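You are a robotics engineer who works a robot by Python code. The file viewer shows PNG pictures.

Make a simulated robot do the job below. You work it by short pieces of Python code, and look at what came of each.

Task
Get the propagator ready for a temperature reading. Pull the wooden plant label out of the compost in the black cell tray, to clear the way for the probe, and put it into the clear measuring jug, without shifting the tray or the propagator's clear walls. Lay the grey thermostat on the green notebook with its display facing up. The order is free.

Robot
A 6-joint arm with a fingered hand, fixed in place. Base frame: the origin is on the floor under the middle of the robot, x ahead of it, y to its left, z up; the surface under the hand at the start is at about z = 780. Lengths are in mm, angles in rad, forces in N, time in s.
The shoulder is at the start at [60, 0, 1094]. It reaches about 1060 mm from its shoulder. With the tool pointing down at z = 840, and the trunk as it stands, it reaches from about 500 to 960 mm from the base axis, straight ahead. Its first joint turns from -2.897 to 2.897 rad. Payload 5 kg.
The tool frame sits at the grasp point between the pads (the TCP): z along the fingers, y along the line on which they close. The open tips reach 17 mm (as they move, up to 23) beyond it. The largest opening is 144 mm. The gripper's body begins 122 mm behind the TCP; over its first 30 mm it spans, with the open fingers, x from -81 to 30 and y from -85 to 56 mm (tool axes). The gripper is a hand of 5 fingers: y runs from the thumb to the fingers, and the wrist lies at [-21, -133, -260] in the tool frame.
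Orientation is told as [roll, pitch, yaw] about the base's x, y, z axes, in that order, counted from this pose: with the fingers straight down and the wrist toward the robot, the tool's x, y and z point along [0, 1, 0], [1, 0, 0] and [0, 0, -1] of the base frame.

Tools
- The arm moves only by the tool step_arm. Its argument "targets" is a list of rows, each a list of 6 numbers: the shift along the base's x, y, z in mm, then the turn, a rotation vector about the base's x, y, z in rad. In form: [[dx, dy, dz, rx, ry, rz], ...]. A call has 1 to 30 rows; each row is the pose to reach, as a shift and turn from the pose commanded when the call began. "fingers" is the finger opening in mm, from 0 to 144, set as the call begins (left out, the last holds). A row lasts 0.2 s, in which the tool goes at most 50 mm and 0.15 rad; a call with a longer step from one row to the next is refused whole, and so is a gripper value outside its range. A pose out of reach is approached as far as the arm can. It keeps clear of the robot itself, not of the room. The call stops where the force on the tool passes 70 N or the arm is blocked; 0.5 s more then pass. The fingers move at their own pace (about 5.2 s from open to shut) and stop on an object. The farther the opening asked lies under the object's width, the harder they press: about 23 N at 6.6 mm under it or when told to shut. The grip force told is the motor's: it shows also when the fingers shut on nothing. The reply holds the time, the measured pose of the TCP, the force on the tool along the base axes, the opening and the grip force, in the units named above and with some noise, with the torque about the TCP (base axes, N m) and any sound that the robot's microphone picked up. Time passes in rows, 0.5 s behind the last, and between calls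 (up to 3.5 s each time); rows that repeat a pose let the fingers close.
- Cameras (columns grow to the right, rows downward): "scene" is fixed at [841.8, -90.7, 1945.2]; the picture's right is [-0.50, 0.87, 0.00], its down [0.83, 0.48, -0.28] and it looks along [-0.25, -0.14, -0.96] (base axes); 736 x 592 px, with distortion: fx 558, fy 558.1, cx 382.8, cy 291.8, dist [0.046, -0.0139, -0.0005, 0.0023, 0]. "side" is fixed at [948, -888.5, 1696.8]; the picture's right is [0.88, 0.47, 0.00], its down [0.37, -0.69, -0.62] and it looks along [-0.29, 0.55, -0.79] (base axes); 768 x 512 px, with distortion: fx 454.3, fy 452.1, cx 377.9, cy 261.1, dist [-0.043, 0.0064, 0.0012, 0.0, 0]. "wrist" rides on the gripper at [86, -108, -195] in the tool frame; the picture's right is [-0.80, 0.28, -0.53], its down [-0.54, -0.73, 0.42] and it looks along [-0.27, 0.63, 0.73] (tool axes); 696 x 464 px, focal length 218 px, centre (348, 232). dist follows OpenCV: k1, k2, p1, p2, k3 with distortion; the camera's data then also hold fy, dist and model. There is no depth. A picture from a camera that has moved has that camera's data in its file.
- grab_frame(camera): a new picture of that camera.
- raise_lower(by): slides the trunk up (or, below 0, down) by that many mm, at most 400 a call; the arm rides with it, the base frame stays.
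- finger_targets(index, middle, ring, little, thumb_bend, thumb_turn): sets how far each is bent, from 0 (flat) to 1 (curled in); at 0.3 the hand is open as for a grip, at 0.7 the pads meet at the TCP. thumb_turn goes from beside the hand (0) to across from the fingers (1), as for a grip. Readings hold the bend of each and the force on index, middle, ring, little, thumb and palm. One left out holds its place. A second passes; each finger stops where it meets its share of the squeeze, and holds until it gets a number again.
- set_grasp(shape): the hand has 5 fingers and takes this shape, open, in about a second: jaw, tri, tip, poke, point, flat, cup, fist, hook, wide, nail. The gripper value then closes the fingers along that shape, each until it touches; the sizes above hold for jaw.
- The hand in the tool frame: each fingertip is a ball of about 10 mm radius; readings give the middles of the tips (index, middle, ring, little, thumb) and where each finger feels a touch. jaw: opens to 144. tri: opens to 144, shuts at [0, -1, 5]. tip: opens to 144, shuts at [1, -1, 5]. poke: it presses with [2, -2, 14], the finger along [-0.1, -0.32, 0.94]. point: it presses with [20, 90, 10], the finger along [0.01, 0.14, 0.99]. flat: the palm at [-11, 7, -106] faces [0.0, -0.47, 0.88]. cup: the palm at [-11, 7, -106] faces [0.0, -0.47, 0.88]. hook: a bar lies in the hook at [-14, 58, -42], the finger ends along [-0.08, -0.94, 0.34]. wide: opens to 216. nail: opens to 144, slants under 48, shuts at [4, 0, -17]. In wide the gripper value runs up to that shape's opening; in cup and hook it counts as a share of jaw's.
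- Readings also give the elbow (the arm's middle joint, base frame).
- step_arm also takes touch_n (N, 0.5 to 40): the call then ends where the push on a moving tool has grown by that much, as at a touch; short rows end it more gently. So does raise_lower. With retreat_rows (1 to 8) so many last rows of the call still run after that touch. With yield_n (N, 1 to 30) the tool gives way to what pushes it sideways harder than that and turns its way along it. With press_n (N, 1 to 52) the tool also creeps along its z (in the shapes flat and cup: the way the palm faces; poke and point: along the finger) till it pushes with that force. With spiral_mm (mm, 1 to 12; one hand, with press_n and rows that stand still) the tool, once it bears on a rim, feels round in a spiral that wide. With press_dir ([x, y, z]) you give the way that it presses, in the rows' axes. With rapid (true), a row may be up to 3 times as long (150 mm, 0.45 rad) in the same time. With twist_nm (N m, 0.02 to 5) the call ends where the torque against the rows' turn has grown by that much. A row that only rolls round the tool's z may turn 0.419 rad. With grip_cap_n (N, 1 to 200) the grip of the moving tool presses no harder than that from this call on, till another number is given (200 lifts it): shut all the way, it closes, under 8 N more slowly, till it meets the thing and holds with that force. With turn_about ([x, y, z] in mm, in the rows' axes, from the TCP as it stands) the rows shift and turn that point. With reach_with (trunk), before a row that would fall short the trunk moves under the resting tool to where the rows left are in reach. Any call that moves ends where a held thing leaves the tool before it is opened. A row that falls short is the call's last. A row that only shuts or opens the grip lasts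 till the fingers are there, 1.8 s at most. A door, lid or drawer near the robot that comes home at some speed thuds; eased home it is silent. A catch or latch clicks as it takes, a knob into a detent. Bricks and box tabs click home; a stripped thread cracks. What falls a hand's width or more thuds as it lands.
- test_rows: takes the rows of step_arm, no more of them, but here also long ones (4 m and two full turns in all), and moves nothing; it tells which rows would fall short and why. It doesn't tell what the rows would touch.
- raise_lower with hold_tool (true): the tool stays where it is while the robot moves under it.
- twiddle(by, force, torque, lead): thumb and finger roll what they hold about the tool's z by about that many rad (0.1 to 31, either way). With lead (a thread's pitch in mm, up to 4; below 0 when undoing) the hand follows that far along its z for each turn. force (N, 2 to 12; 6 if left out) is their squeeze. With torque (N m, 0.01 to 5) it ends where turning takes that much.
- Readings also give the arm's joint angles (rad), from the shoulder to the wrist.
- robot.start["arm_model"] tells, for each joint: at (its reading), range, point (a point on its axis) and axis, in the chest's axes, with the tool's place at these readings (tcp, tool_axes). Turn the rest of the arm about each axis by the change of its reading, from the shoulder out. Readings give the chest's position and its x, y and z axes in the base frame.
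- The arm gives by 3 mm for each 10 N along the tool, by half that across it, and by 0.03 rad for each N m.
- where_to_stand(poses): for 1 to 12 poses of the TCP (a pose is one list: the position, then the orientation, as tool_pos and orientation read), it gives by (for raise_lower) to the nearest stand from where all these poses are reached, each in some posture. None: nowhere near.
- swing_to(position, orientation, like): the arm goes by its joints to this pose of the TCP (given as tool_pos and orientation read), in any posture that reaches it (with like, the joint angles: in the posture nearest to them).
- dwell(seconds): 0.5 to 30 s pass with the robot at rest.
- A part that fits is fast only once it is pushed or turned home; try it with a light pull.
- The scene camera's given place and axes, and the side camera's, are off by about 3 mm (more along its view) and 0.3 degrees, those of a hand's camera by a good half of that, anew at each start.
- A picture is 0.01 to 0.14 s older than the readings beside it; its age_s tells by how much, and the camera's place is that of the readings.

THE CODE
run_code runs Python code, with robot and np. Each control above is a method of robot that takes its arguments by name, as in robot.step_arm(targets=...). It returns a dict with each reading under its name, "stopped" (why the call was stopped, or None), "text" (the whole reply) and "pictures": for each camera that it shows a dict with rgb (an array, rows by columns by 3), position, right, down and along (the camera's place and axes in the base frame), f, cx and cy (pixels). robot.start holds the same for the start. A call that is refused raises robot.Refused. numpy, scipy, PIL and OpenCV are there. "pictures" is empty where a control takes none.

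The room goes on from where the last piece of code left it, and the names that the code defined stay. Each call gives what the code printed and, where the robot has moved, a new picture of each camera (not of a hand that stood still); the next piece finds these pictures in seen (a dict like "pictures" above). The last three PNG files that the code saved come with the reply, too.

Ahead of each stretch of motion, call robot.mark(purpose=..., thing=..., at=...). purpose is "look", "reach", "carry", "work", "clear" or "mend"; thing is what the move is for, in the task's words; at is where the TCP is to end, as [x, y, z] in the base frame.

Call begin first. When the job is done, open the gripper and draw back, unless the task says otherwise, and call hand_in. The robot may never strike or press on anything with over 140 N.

Request:
begin()

```text
The code runs in /workdir/runs/start0.
time_s: 0.0
tool_pos: [421.2, -335.4, 1122.9]
orientation: [0.0, -0.001, 0.0]
wrist_force: [0.2, 0.4, -0.2]
wrist_torque: [-0.02, -0.04, 0.02]
width: 143.5
gripper_force: 0.1
shape: jaw
bend: [0.3, 0.3, 0.3, 0.3, 0.3, 0.97]
finger forces: [0.0, 0.0, 0.0, 0.1, 0.0, 0.0]
fingertips: [[8.5, 80.7, 4.7], [-16.1, 82.2, 5.8], [-38.7, 83.4, -0.3], [-61.0, 80.0, -26.1], [-0.5, -83.6, 2.5]]
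joint angles: [1.002, -0.066, 0.0, 1.89, 0.3, 1.21, -1.59]
elbow: [67.5, -13.2, 1450.3]
trunk travel left (down, up): [-503.0, 87.0]
chest position: [-0.2, -0.4, 1093.1]
chest axes: [[1.0, -0.0002, -0.0003], [0.0002, 1.0, 0.0004], [0.0003, -0.0004, 1.0]]
at 0 s; pictures: scene, wrist, side
```

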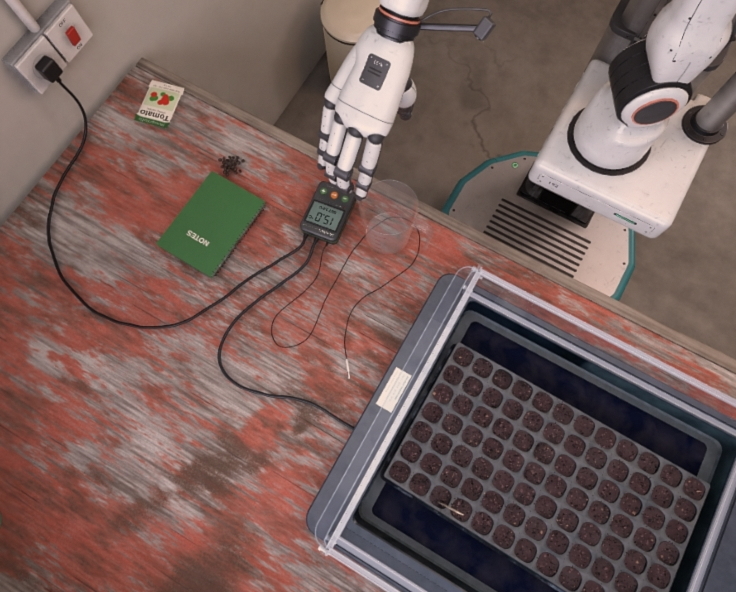

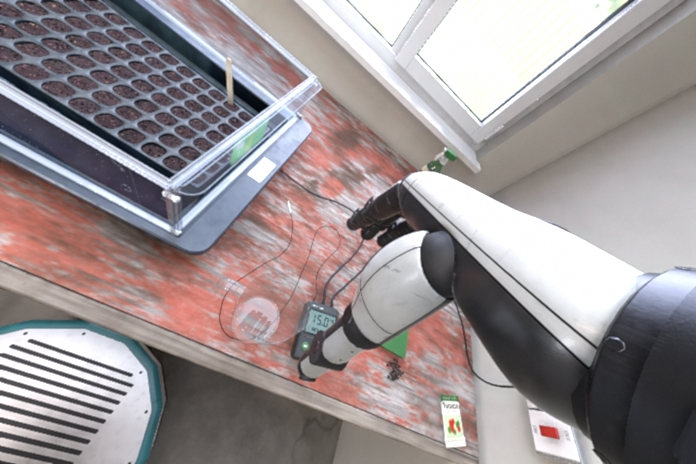

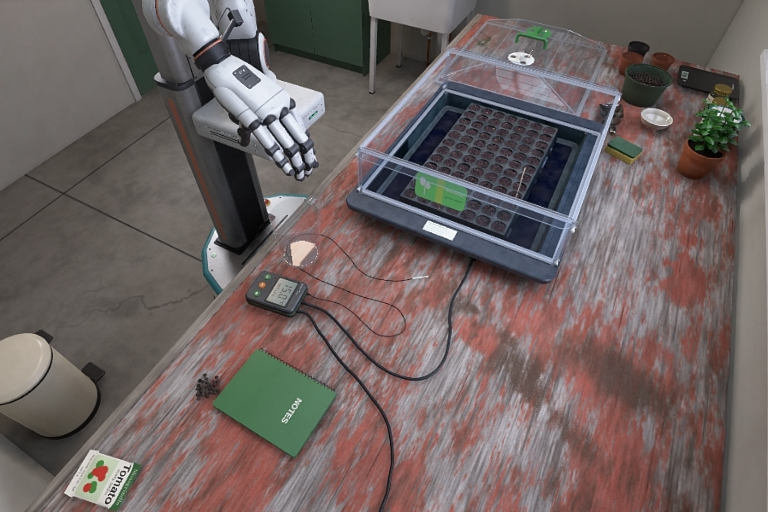

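```python
import numpy as np, cv2
from PIL import Image
S=robot.start
print(S.keys())
for k,v in S['pictures'].items():
    print(k,{a:(b if a!='rgb' else b.shape) for a,b in v.items()})
print(S['arm_model'])
def crop(p,box,sc,name):
    im=Image.fromarray(p['rgb'].astype(np.uint8)).crop(box)
    im=im.resize((im.width*sc,im.height*sc),Image.BICUBIC); im.save(name)
P=S['pictures']
crop(P['scene'],(280,160,440,300),6,'a.png')
crop(P['side'],(225,180,385,330),6,'b.png')
crop(P['wrist'],(200,260,380,390),5,'c.png')
```

```text
dict_keys(['stopped', 'text', 'time_s', 'tool_pos', 'orientation', 'wrist_force', 'wrist_torque', 'width', 'gripper_force', 'shape', 'bend', 'finger forces', 'fingertips', 'joint angles', 'elbow', 'trunk travel left (down, up)', 'chest position', 'chest axes', 'pictures', 'arm_model'])
scene {'position': array([ 841.8,  -90.7, 1945.2]), 'right': array([-0.4961,  0.8683,  0.    ]), 'down': array([ 0.8328,  0.4759, -0.2827]), 'along': array([-0.2455, -0.1403, -0.9592]), 'f': 558.0, 'cx': 382.8, 'cy': 291.8, 'fy': 558.1, 'dist': array([ 0.046 , -0.0139, -0.0005,  0.0023,  0.    ]), 'model': 'radial', 'age_s': 0.077, 'rgb': (592, 736, 3)}
wrist {'position': array([ 312.9, -248.8, 1317.8]), 'right': array([ 0.2816, -0.7974,  0.5338]), 'down': array([-0.7275, -0.5401, -0.4231]), 'along': array([ 0.6257, -0.2692, -0.7322]), 'f': 218.4, 'cx': 348.0, 'cy': 232.0, 'age_s': 0.047, 'rgb': (464, 696, 3)}
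side {'position': array([ 948. , -888.5, 1696.8]), 'right': array([0.8813, 0.4725, 0.    ]), 'down': array([ 0.3714, -0.6926, -0.6184]), 'along': array([-0.2922,  0.545 , -0.7859]), 'f': 454.3, 'cx': 377.9, 'cy': 261.1, 'fy': 452.1, 'dist': array([-0.043 ,  0.0064,  0.0012,  0.    ,  0.    ]), 'model': 'radial', 'age_s': 0.078, 'rgb': (512, 768, 3)}
{'at': [1.00252, -0.06562, 0.0, 1.89089, 0.2995, 1.21021, -1.58965], 'range': [[-2.86234, 2.86234], [-1.46608, 2.05949], [0.0, 0.0], [0.03491, 2.56563], [-2.86234, 2.86234], [-2.86234, 2.86234], [-3.00197, 3.00197]], 'point': [[59.7, 0.4, -171.4], [59.7, 0.5, 0.3], [55.9, 6.4, 106.1], [68.1, -12.8, 355.8], [141.8, -128.2, 360.7], [287.1, -355.8, 290.6], [329.3, -355.8, 234.7]], 'axis': [[0.0003, -0.0004, -1.0], [0.8429, 0.5381, 0.0], [0.0, 0.0, 0.0], [0.8429, 0.5381, 0.0], [0.5209, -0.8158, -0.2512], [0.9924, -0.0169, 0.1216], [0.6018, -0.0008, -0.7986]], 'slides': [False, False, False, False, False, False, False], 'tcp': [420.5, -334.7, 30.4], 'tool_axes': [[0.0007, 1.0, -0.0005], [1.0, -0.0007, 0.0], [0.0, -0.0005, -1.0]]}
at 0 s; pictures: a.png, b.png, c.png
```

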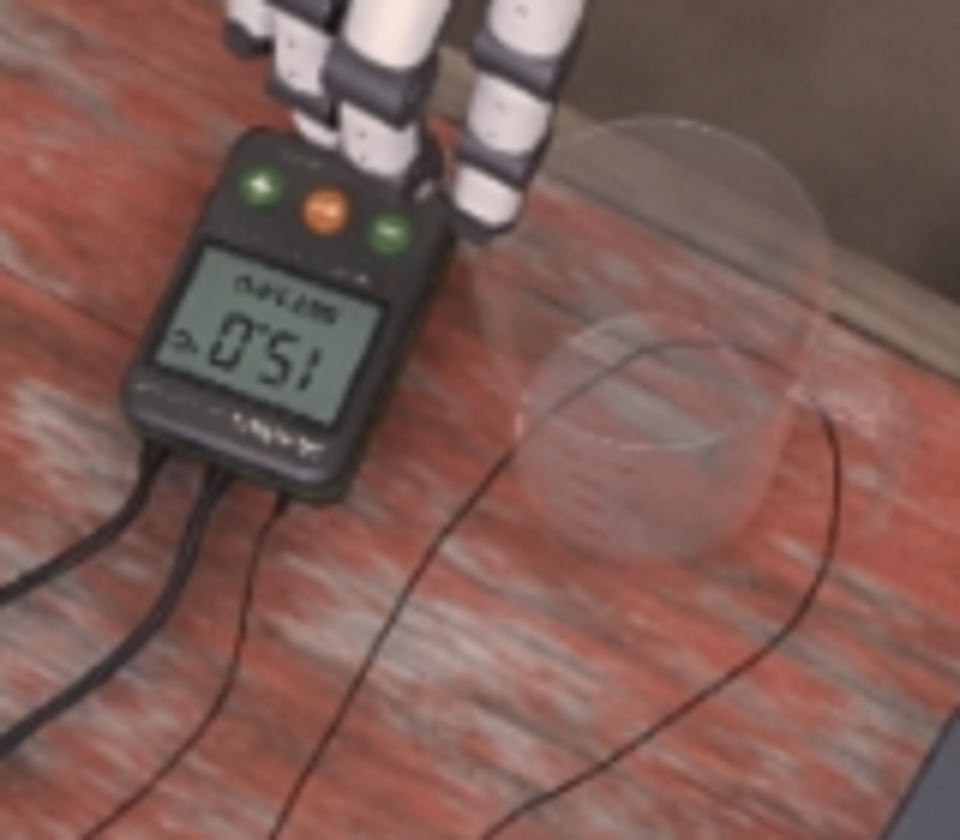

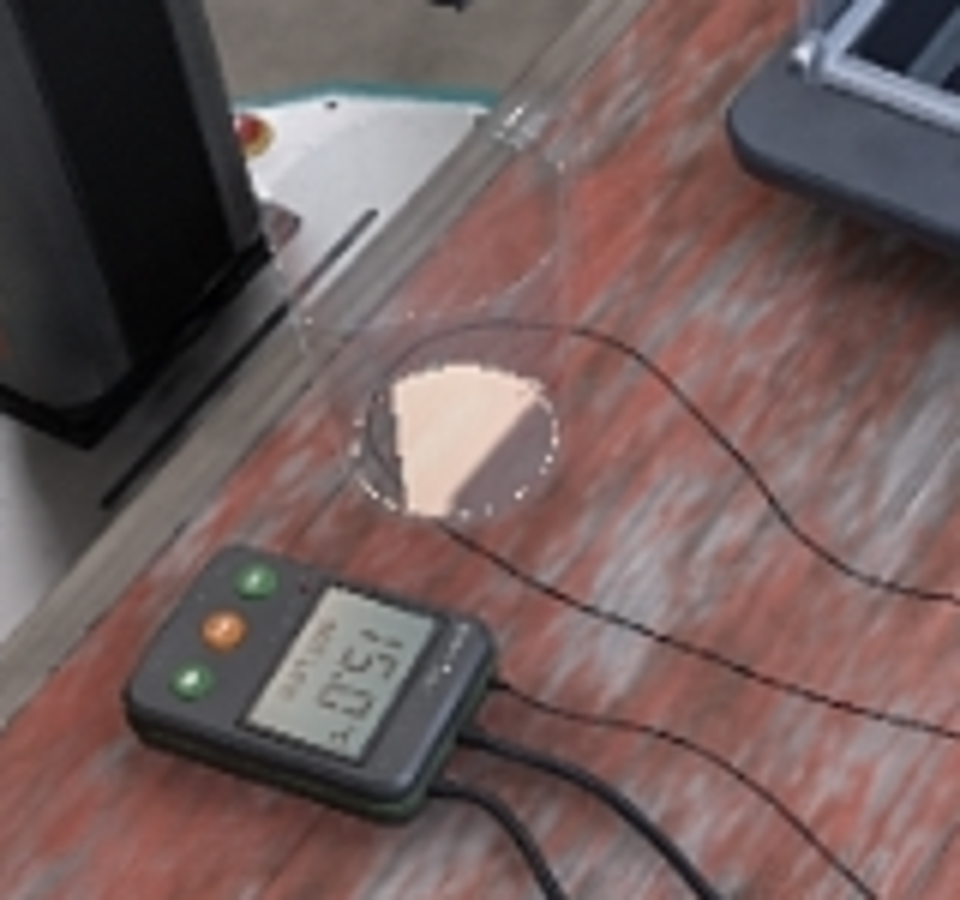

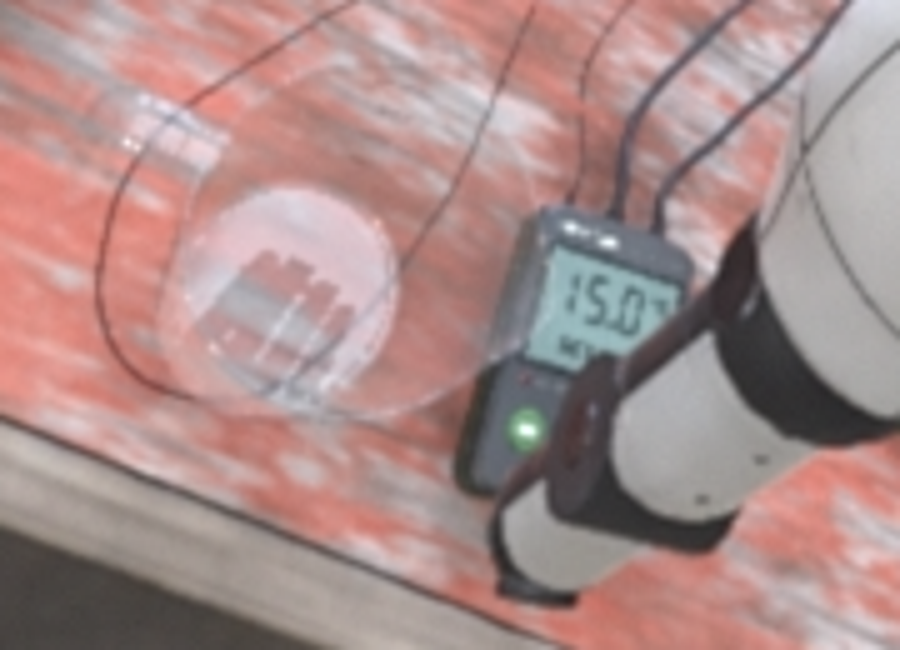

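```python
crop(P['scene'],(410,475,490,545),12,'a.png')
crop(P['side'],(490,150,560,220),12,'b.png')
crop(P['wrist'],(195,45,275,125),12,'c.png')
def ray(p,u,v):
    K=np.array([[p['f'],0,p['cx']],[0,p.get('fy',p['f']),p['cy']],[0,0,1.]])
    d=np.array(p.get('dist',np.zeros(5)),float)
    x,y=cv2.undistortPoints(np.array([[[u,v]]],float),K,d)[0,0]
    r=x*np.array(p['right'])+y*np.array(p['down'])+np.array(p['along'])
    return np.array(p['position'],float),r/np.linalg.norm(r)
def onz(p,u,v,z):
    o,r=ray(p,u,v); return o+r*(z-o[2])/r[2]
def tri(*obs):
    A=np.zeros((3,3));b=np.zeros(3);R=[]
    for p,u,v in obs:
        o,r=ray(p,u,v);M=np.eye(3)-np.outer(r,r);A+=M;b+=M@o;R.append((o,M))
    X=np.linalg.solve(A,b)
    return X.round(1),[round(float(np.linalg.norm(M@(X-o))),1) for o,M in R]
def proj(p,X):
    X=np.atleast_2d(X).astype(float)-p['position']
    c=np.stack([X@p['right'],X@p['down'],X@p['along']],1)
    K=np.array([[p['f'],0,p['cx']],[0,p.get('fy',p['f']),p['cy']],[0,0,1.]])
    return cv2.projectPoints(c,np.zeros(3),np.zeros(3),K,np.array(p.get('dist',np.zeros(5)),float))[0][:,0]
def uc(box,sc,x,y): return (box[0]+(x+.5)/sc-.5, box[1]+(y+.5)/sc-.5)
```

```text
at 0 s; pictures: a.png, b.png, c.png
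```

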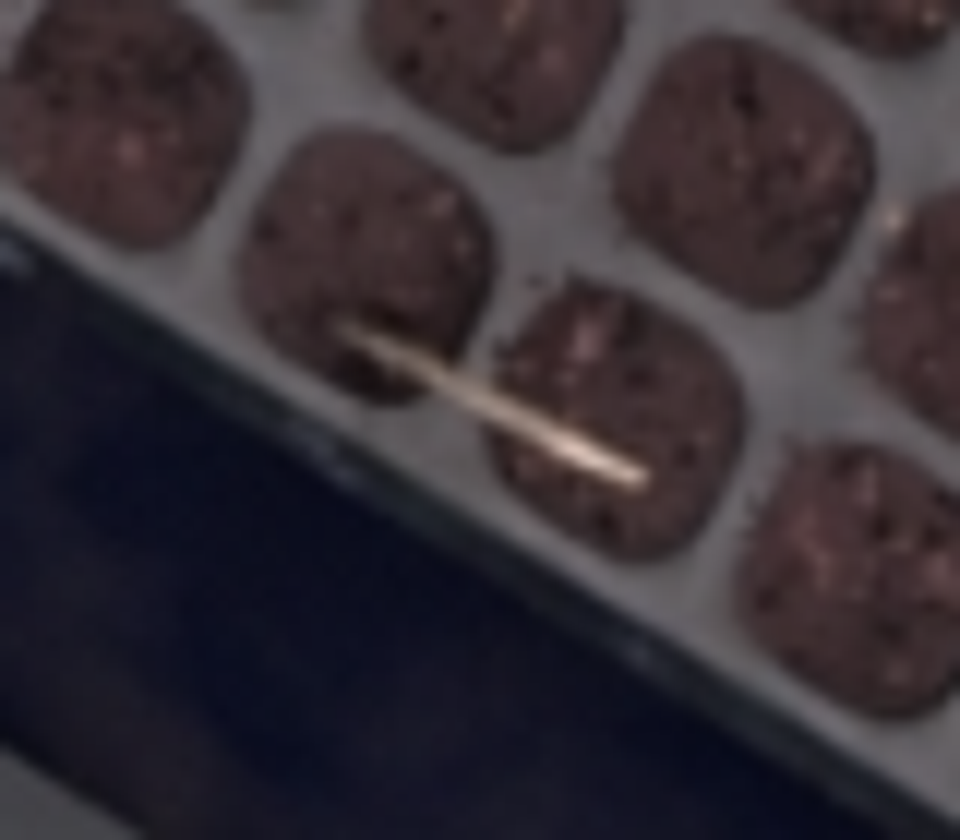

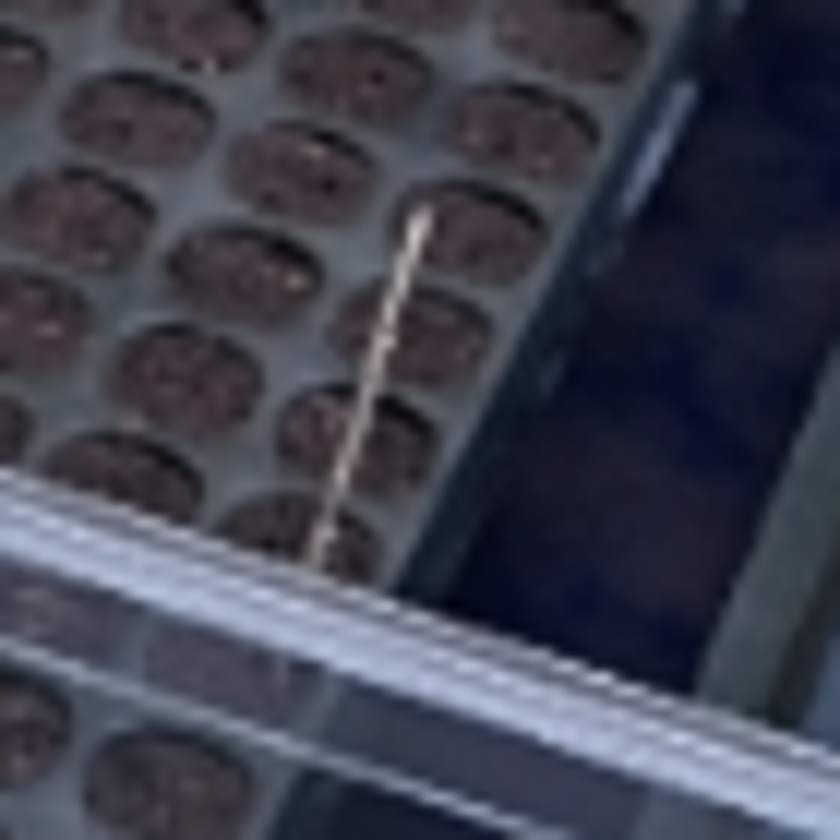

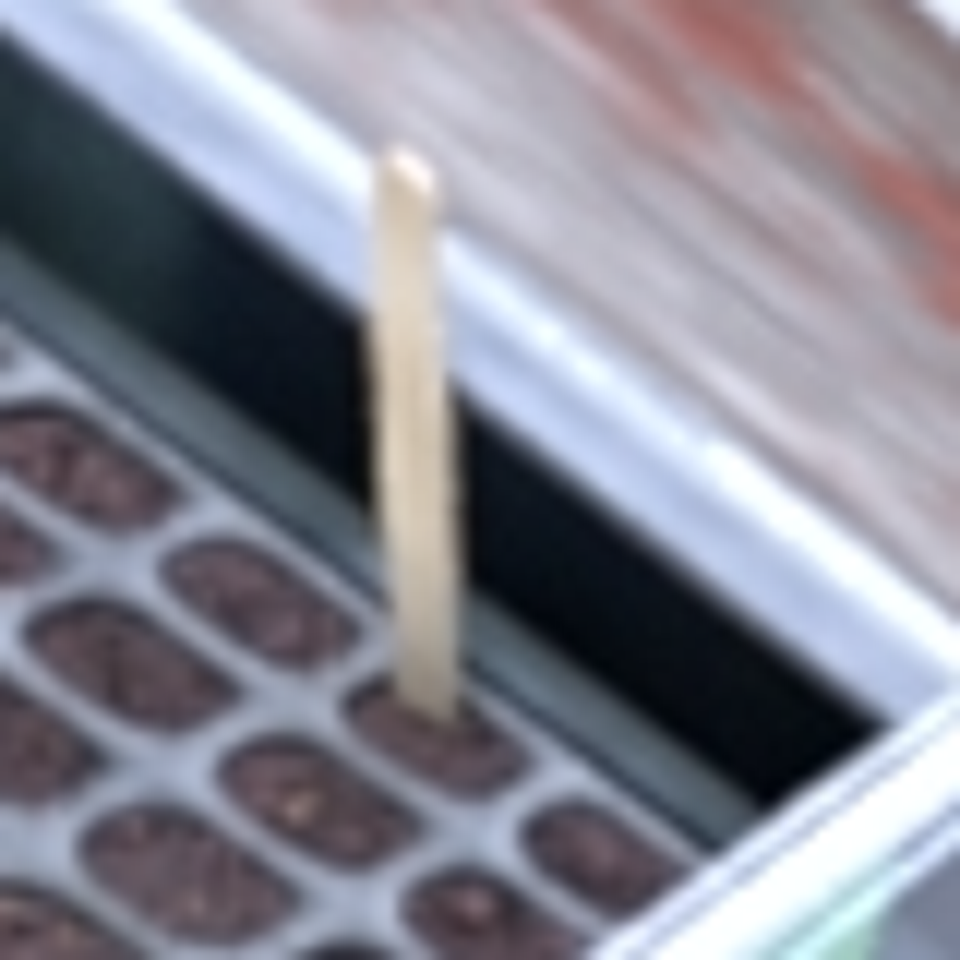

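```python
sc,sd,wr=P['scene'],P['side'],P['wrist']
A=lambda x,y:(sc,*uc((410,475),12,x,y)); B=lambda x,y:(sd,*uc((490,150),12,x,y)); C=lambda x,y:(wr,*uc((195,45),12,x,y))
print('top',tri(A(595,458),B(417,222),C(408,165)), tri(A(595,458),B(417,222)),tri(A(595,458),C(408,165)))
print('bot',tri(A(380,350),B(318,555),C(430,708)), tri(A(380,350),C(430,708)))
for q in [(375,175),(438,195),(400,695),(460,718)]:
    o,r=ray(*C(*q)); print(q,o+r*(826-o[0])/r[0])
A=lambda x,y:(sc,*uc((280,160),6,x,y)); B=lambda x,y:(sd,*uc((225,180),6,x,y)); C=lambda x,y:(wr,*uc((200,260),5,x,y))
print('btn+',tri(A(260,186),B(191,680)))
print('btn o',tri(A(326,211),B(224,630)))
print('btn -',tri(A(390,233),B(256,580),C(526,428)))
print('disp',tri(A(205,245),B(245,720)),tri(A(383,307),B(328,587)),tri(A(333,427),B(435,620),C(551,250)),tri(A(150,362),B(358,762)))
print('jug bottom',tri(A(645,437),B(455,440),C(288,295)))
print('jug top',tri(A(650,283),B(415,225),C(360,235)))
print('jug handle',tri(A(850,405),B(515,125),C(165,135)))
crop(sc,(140,140,300,290),6,'a.png')
crop(sd,(185,330,345,470),6,'b.png')
crop(sd,(330,0,650,300),3,'c.png')
```

```text
top (array([855.3,  59.2, 960.1]), [1.2, 2.9, 2.3]) (array([854.6,  61.1, 955.2]), [0.6, 0.6]) (array([855.3,  59.7, 962.6]), [0.4, 0.4])
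bot (array([856.3,  42.1, 863.8]), [3.5, 10.0, 9.5]) (array([859.7,  41.5, 850.4]), [0.5, 0.5])
(375, 175) [826.          48.30786312 975.7329764 ]
(438, 195) [826.          36.52849966 980.84562438]
(400, 695) [826.          29.68919948 877.18935328]
(460, 718) [826.          16.59467137 882.05726899]
btn+ (array([ 410.3, -491.9,  806.6]), [1.3, 1.3])
btn o (array([ 406.3, -465.6,  805.4]), [1.3, 1.3])
btn - (array([ 404.4, -439.2,  807.7]), [0.1, 2.3, 2.2])
disp (array([ 440.9, -497.1,  806.7]), [1.5, 1.5]) (array([ 429. , -427.5,  803.7]), [0.9, 0.9]) (array([ 478.9, -419.2,  804. ]), [1.5, 3.2, 1.8]) (array([ 490. , -490.9,  804. ]), [1.6, 1.6])
jug bottom (array([ 417.4, -322.5,  779.3]), [0.7, 2.1, 1.4])
jug top (array([ 417.5, -319.3,  912.8]), [2.2, 2.3, 4.2])
jug handle (array([ 418.4, -244.7,  904.9]), [1.9, 5.4, 3.9])
at 0 s; pictures: a.png, b.png, c.png
```

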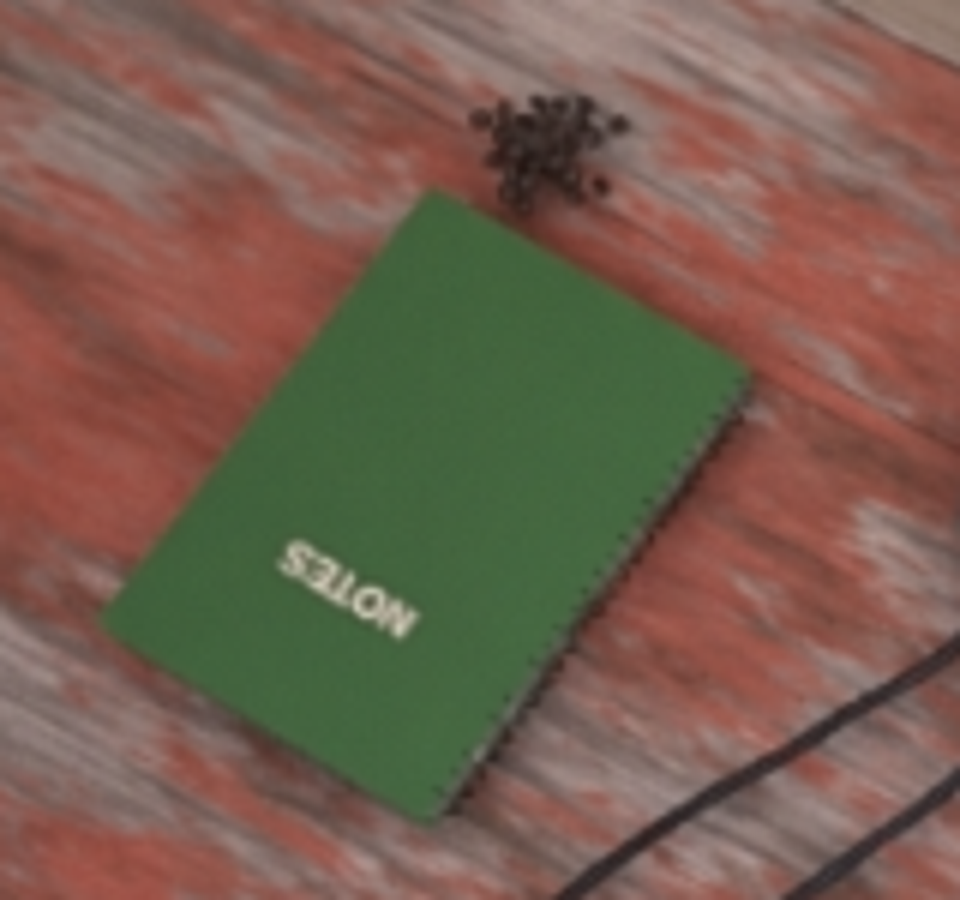

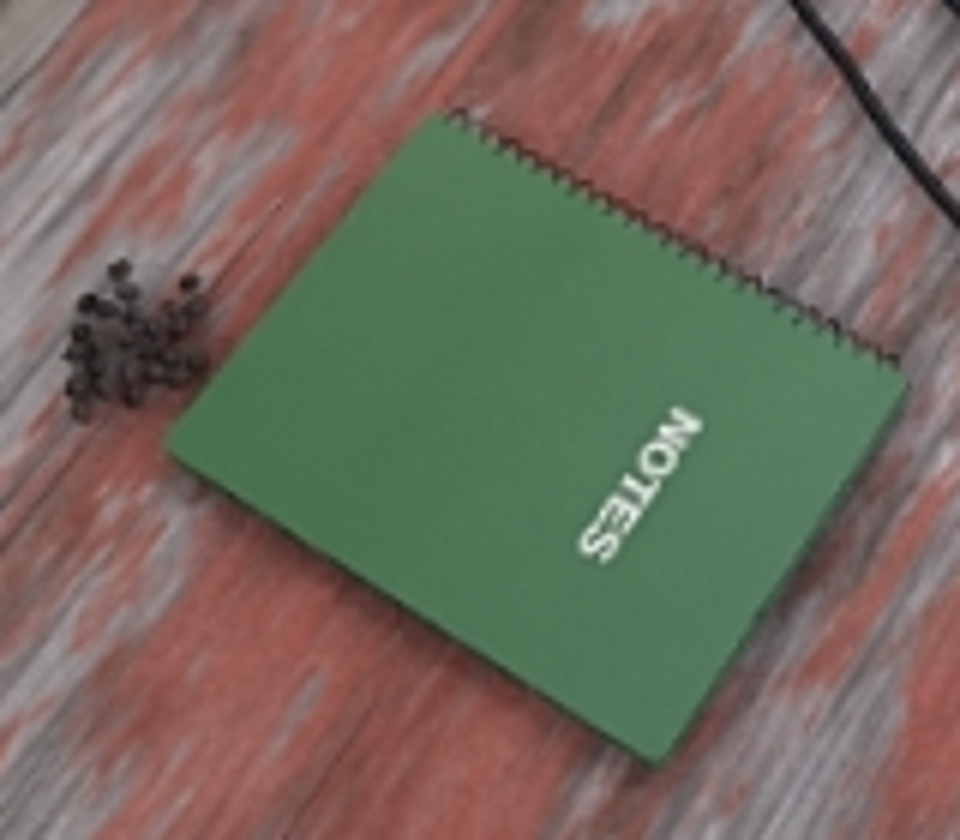

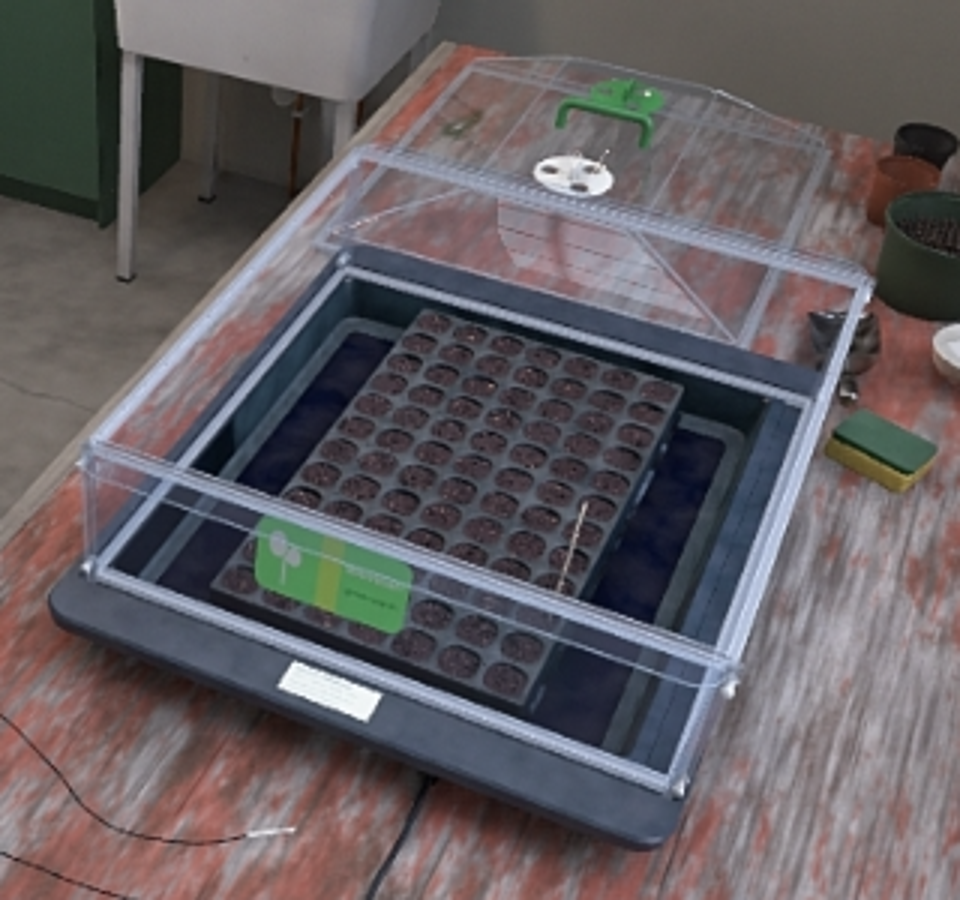

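```python
A=lambda x,y:(sc,*uc((140,140),6,x,y)); B=lambda x,y:(sd,*uc((185,330),6,x,y))
nb=[tri(A(432,186),B(163,443)),tri(A(753,372),B(440,110)),tri(A(432,828),B(910,375)),tri(A(100,622),B(657,765))]
print(nb, np.mean([n[0] for n in nb],0))
D=lambda x,y:(sd,*uc((330,0),3,x,y))
print('wall near-right top',tri((sc,477,270),D(90,445),(wr,167,188)))
print('wall far-right top',tri((sc,326,549),D(735,668),(wr,316,77)))
crop(sc,(290,250,520,592),3,'a.png')
crop(wr,(0,0,340,270),3,'b.png')
for q in [(301,250),(349,370),(346,335),(355,305),(410,265),(420,235),(398,217),(370,230),(320,310),(285,346),(272,325),(310,280),(327,244),(50,70),(85,120),(50,230),(140,327),(220,355),(352,428),(232,163)]:
    print(q,onz(sc,*q,782).round())
```

```text
[(array([ 486.4, -748.2,  785.4]), [1.8, 1.8]), (array([ 490.7, -599.6,  783.7]), [1.1, 1.1]), (array([ 698.9, -603.1,  780.4]), [2.6, 2.6]), (array([ 694.6, -754.2,  780.9]), [1.5, 1.5])] [ 592.65  -676.275  782.6  ]
wall near-right top (array([ 475.7, -101.3,  988.9]), [2.6, 1.3, 3.3])
wall far-right top (array([1006. , -102.9,  992.8]), [3.3, 3.7, 3.4])
(301, 250) [ 550. -467.  782.]
(349, 370) [ 727. -238.  782.]
(346, 335) [ 666. -281.  782.]
(355, 305) [ 600. -298.  782.]
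(410, 265) [ 461. -239.  782.]
(420, 235) [ 388. -254.  782.]
(398, 217) [ 374. -318.  782.]
(370, 230) [ 433. -358.  782.]
(320, 310) [ 647. -358.  782.]
(285, 346) [ 750. -381.  782.]
(272, 325) [ 726. -430.  782.]
(310, 280) [ 600. -412.  782.]
(327, 244) [ 509. -424.  782.]
(50, 70) [  459. -1237.   782.]
(85, 120) [  527. -1080.   782.]
(50, 230) [ 787. -974.  782.]
(140, 327) [ 867. -670.  782.]
(220, 355) [ 834. -489.  782.]
(352, 428) [ 824. -173.  782.]
(232, 163) [ 447. -720.  782.]
at 0 s; pictures: a.png, b.png
```

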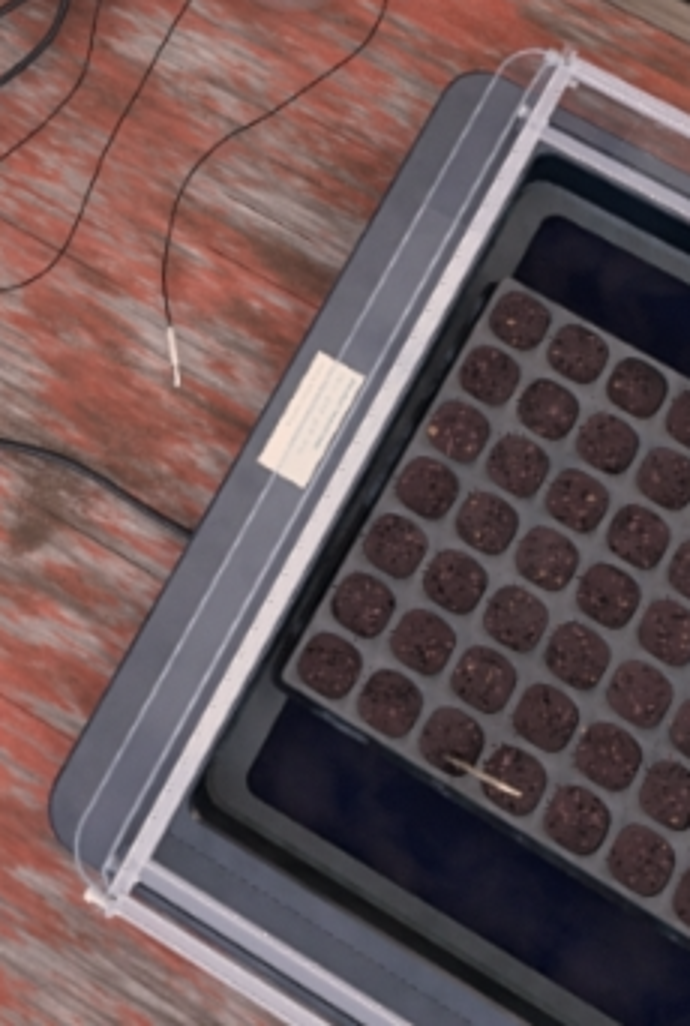

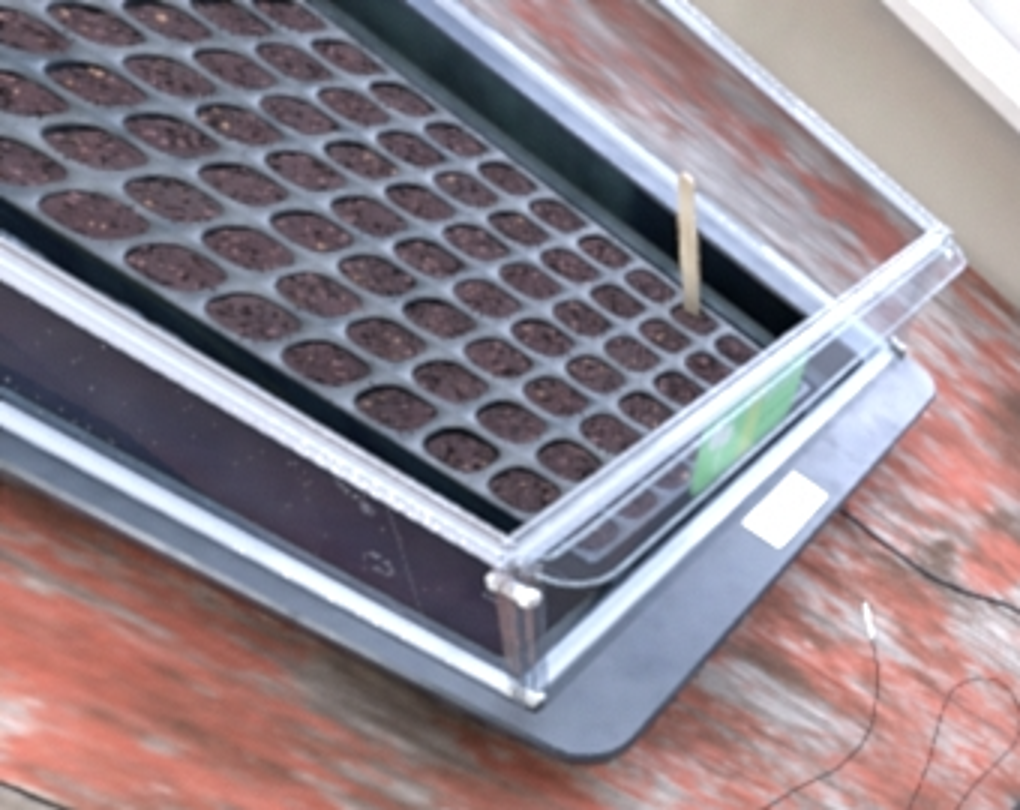

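```python
from scipy.spatial.transform import Rotation as Ro, Slerp
def avg(cam,n=6):
    fs=[]
    for i in range(n):
        r=robot.grab_frame(camera=cam); p=r['pictures'][cam]; fs.append(p['rgb'].astype(float))
    p=dict(p); p['rgb']=np.mean(fs,0); return p
sc0,sd0,wr0=avg('scene'),avg('side'),avg('wrist')
def ortho(p,z,x0,x1,y0,y1,s=4,gain=1.0,grid=20):
    xs=np.arange(x1,x0,-1/s); ys=np.arange(y1,y0,-1/s)
    X,Y=np.meshgrid(xs,ys,indexing='ij')
    uv=proj(p,np.stack([X.ravel(),Y.ravel(),np.full(X.size,z)],1)).reshape(*X.shape,2).astype(np.float32)
    im=cv2.remap(p['rgb'].astype(np.float32),uv[...,0],uv[...,1],cv2.INTER_CUBIC)
    im=np.ascontiguousarray(np.clip(im*gain,0,255).astype(np.uint8))
    for x in range(int(np.ceil(x0/grid))*grid,int(x1),grid):
        cv2.putText(im,str(x),(0,int((x1-x)*s)+4),0,0.4,(255,255,0),1)
        for y in range(int(np.ceil(y0/grid))*grid,int(y1),grid):
            cv2.circle(im,(int((y1-y)*s),int((x1-x)*s)),1,(0,255,255),-1)
    for y in range(int(np.ceil(y0/grid))*grid,int(y1),grid):
        cv2.putText(im,str(y),(int((y1-y)*s)-18,12),0,0.4,(255,255,0),1)
    return im
Image.fromarray(np.hstack([ortho(p,803,360,530,-530,-390,4,1.5) for p in (sc0,sd0)])).save('a.png')
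Image.fromarray(np.hstack([ortho(p,913,335,500,-410,-225,3,g) for p,g in ((sc0,1.5),(sd0,1.5),(wr0,1))])).save('b.png')
print(robot.where_to_stand(poses=[[856,56,940,-0.16,0,0],[850,80,1160,-0.16,0,0],[417,-321,1150,0,0,-1.0],[417,-321,920,0,0,-1.4],[445,-460,797,0,0,-1.43],[592,-676,805,0,0,-1.5]]))
print(robot.where_to_stand(poses=[[417,-321,920,0,0,0],[417,-321,920,0,0,1.0],[445,-460,797,0,0,1.71],[592,-676,805,0,0,1.7]]))
```

```text
{'stopped': None, 'text': 'by: None', 'by': None, 'pictures': {}}
{'stopped': None, 'text': 'by: None', 'by': None, 'pictures': {}}
at 0 s; pictures: scene, wrist, side, a.png, b.png
```

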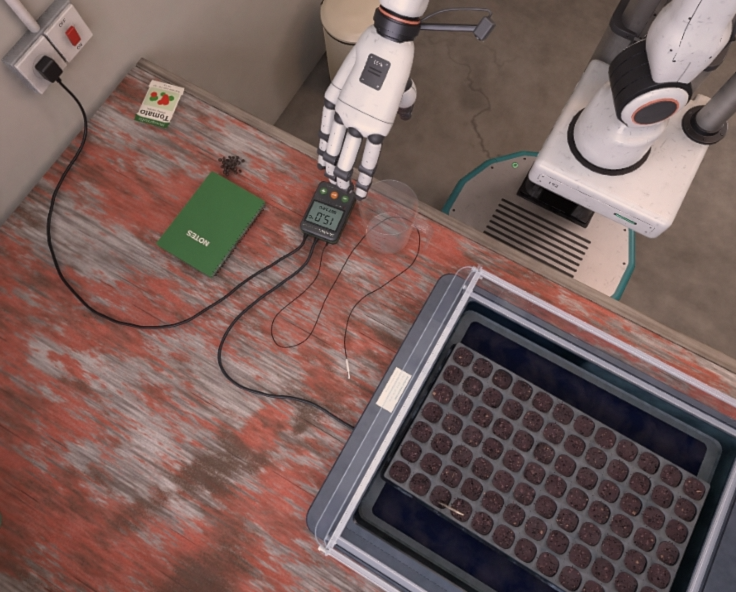

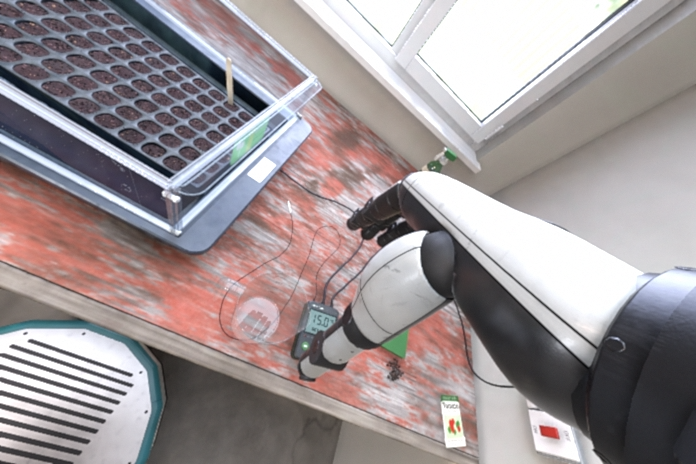

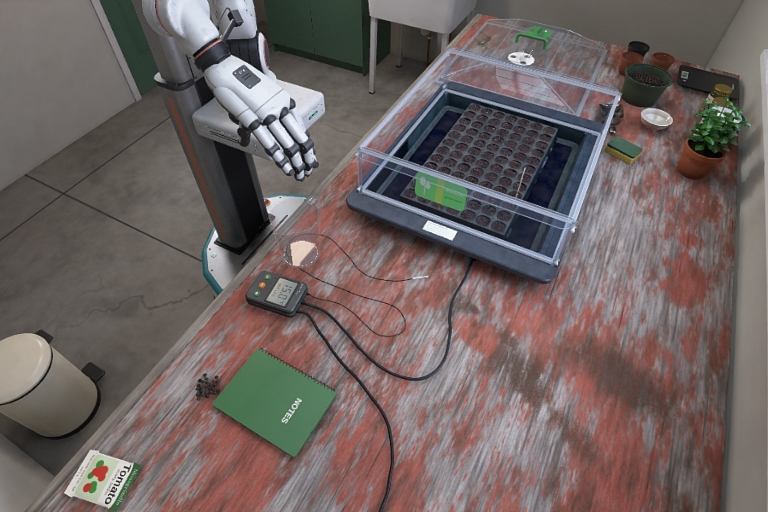

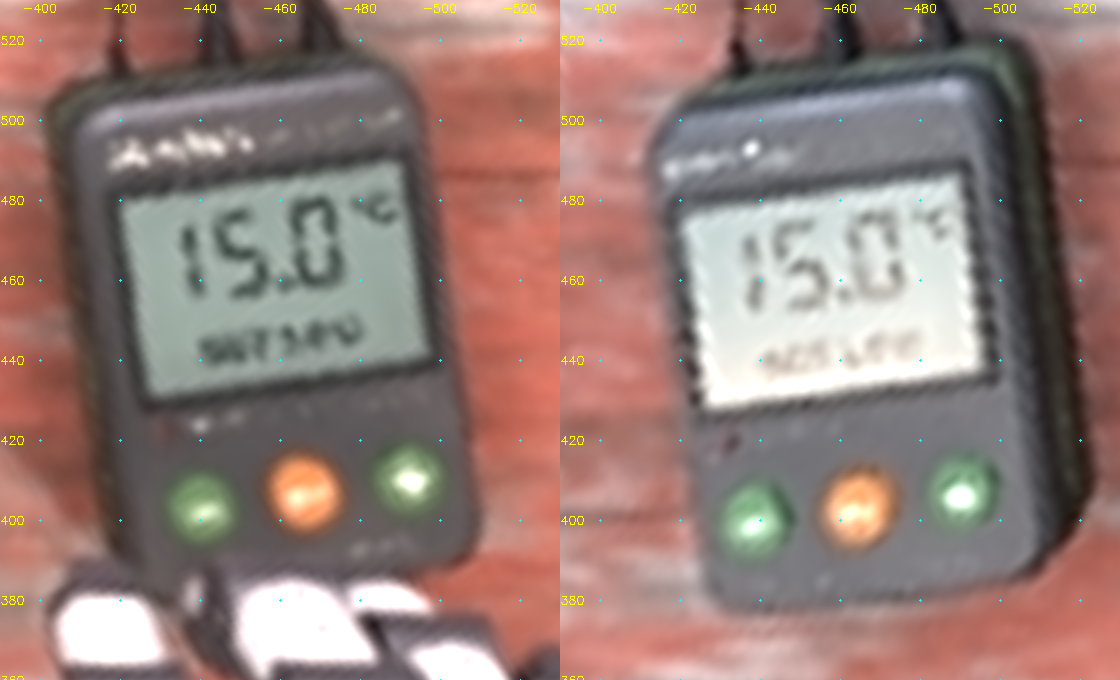

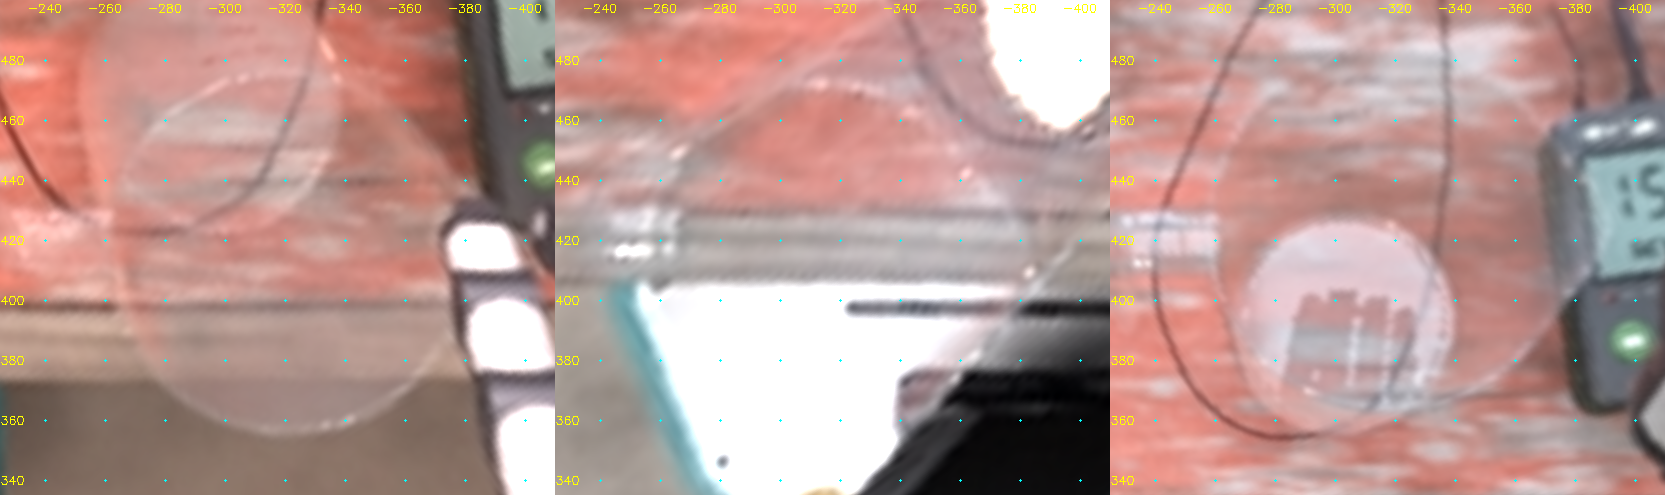

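```python
from scipy.optimize import least_squares
AM=S['arm_model']; q0=np.array(AM['at']); rng=np.array(AM['range'])
R0=np.array([[0,1,0],[1,0,0],[0,0,-1.]]).T
def fk(q,chest=np.array([0,0,1093.]),pts=False):
    R=np.eye(3);t=np.zeros(3);L=[]
    for i in range(7):
        a=np.array(AM['axis'][i]);p=np.array(AM['point'][i])
        L.append(R@p+t+chest)
        if np.linalg.norm(a)<.5: continue
        Ri=Ro.from_rotvec(a/np.linalg.norm(a)*(q[i]-q0[i])).as_matrix()
        t=R@(p-Ri@p)+t;R=R@Ri
    out=(R@np.array(AM['tcp'])+t+chest,R@np.array(AM['tool_axes']).T)
    return (*out,L) if pts else out
def Rof(o): return Ro.from_euler('xyz',o).as_matrix()@R0
idx=[0,1,3,4,5,6]
def ik(p,o,qs=q0,cz=1093.):
    Rt=Rof(o)
    def f(x):
        q=np.zeros(7);q[idx]=x;a,b=fk(q,np.array([0,0,cz]))
        return np.r_[a-p,300*Ro.from_matrix(b@Rt.T).as_rotvec()]
    s=least_squares(f,np.array(qs)[idx]);q=np.zeros(7);q[idx]=s.x
    return q,np.linalg.norm(s.fun)
q=q0
for ps in [[856,56,940,-0.16,0,0],[850,80,1160,-0.16,0,0],[417,-321,1150,0,0,-1.0],[417,-321,920,0,0,-1.4],[445,-460,797,0,0,-1.43],[592,-676,805,0,0,-1.5],[570,-676,805,0,0,-1.3],[417,-321,920,0,0,0],[417,-321,920,0,0,1.0],[445,-460,797,0,0,1.71],[592,-676,805,0,0,1.7]]:
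    q,e=ik(np.array(ps[:3]),ps[3:],q)
    print(ps,q.round(2),round(e,1),robot.where_to_stand(poses=[ps])['by'])
```

```text
[856, 56, 940, -0.16, 0, 0] [-0.11  0.77  0.    1.2  -0.54  0.66  0.14] 0.0 0.0
[850, 80, 1160, -0.16, 0, 0] [-0.15  0.72  0.    0.74 -0.6   1.26 -0.2 ] 0.0 None
[417, -321, 1150, 0, 0, -1.0] [ 0.69 -0.29  0.    2.04 -0.5   0.92  0.19] 0.0 0.0
[417, -321, 920, 0, 0, -1.4] [ 0.55  0.04  0.    2.32 -1.19  0.65  1.51] 0.0 0.0
[445, -460, 797, 0, 0, -1.43] [ 0.76  0.55  0.    2.   -1.54  0.45  1.86] 0.0 0.0
[592, -676, 805, 0, 0, -1.5] [ 0.83  1.21  0.    0.74 -0.81  0.87  0.79] 0.0 None
[570, -676, 805, 0, 0, -1.3] [ 0.88  1.1   0.    0.94 -0.65  0.63  0.6 ] 0.0 0.0
[417, -321, 920, 0, 0, 0] [ 0.99  0.14  0.    2.2   0.78  0.76 -1.94] 0.0 0.0
[417, -321, 920, 0, 0, 1.0] [ 0.97  0.44  0.    1.77  0.18  1.51 -2.71] 0.0 0.0
[445, -460, 797, 0, 0, 1.71] [ 0.95  1.16  0.    0.86 -0.44  2.11 -3.43] 0.0 0.0
[592, -676, 805, 0, 0, 1.7] [ 0.96  1.46  0.    0.21 -0.39  2.06 -3.35] 160.2 None
at 0 s; pictures: scene, wrist, side
```

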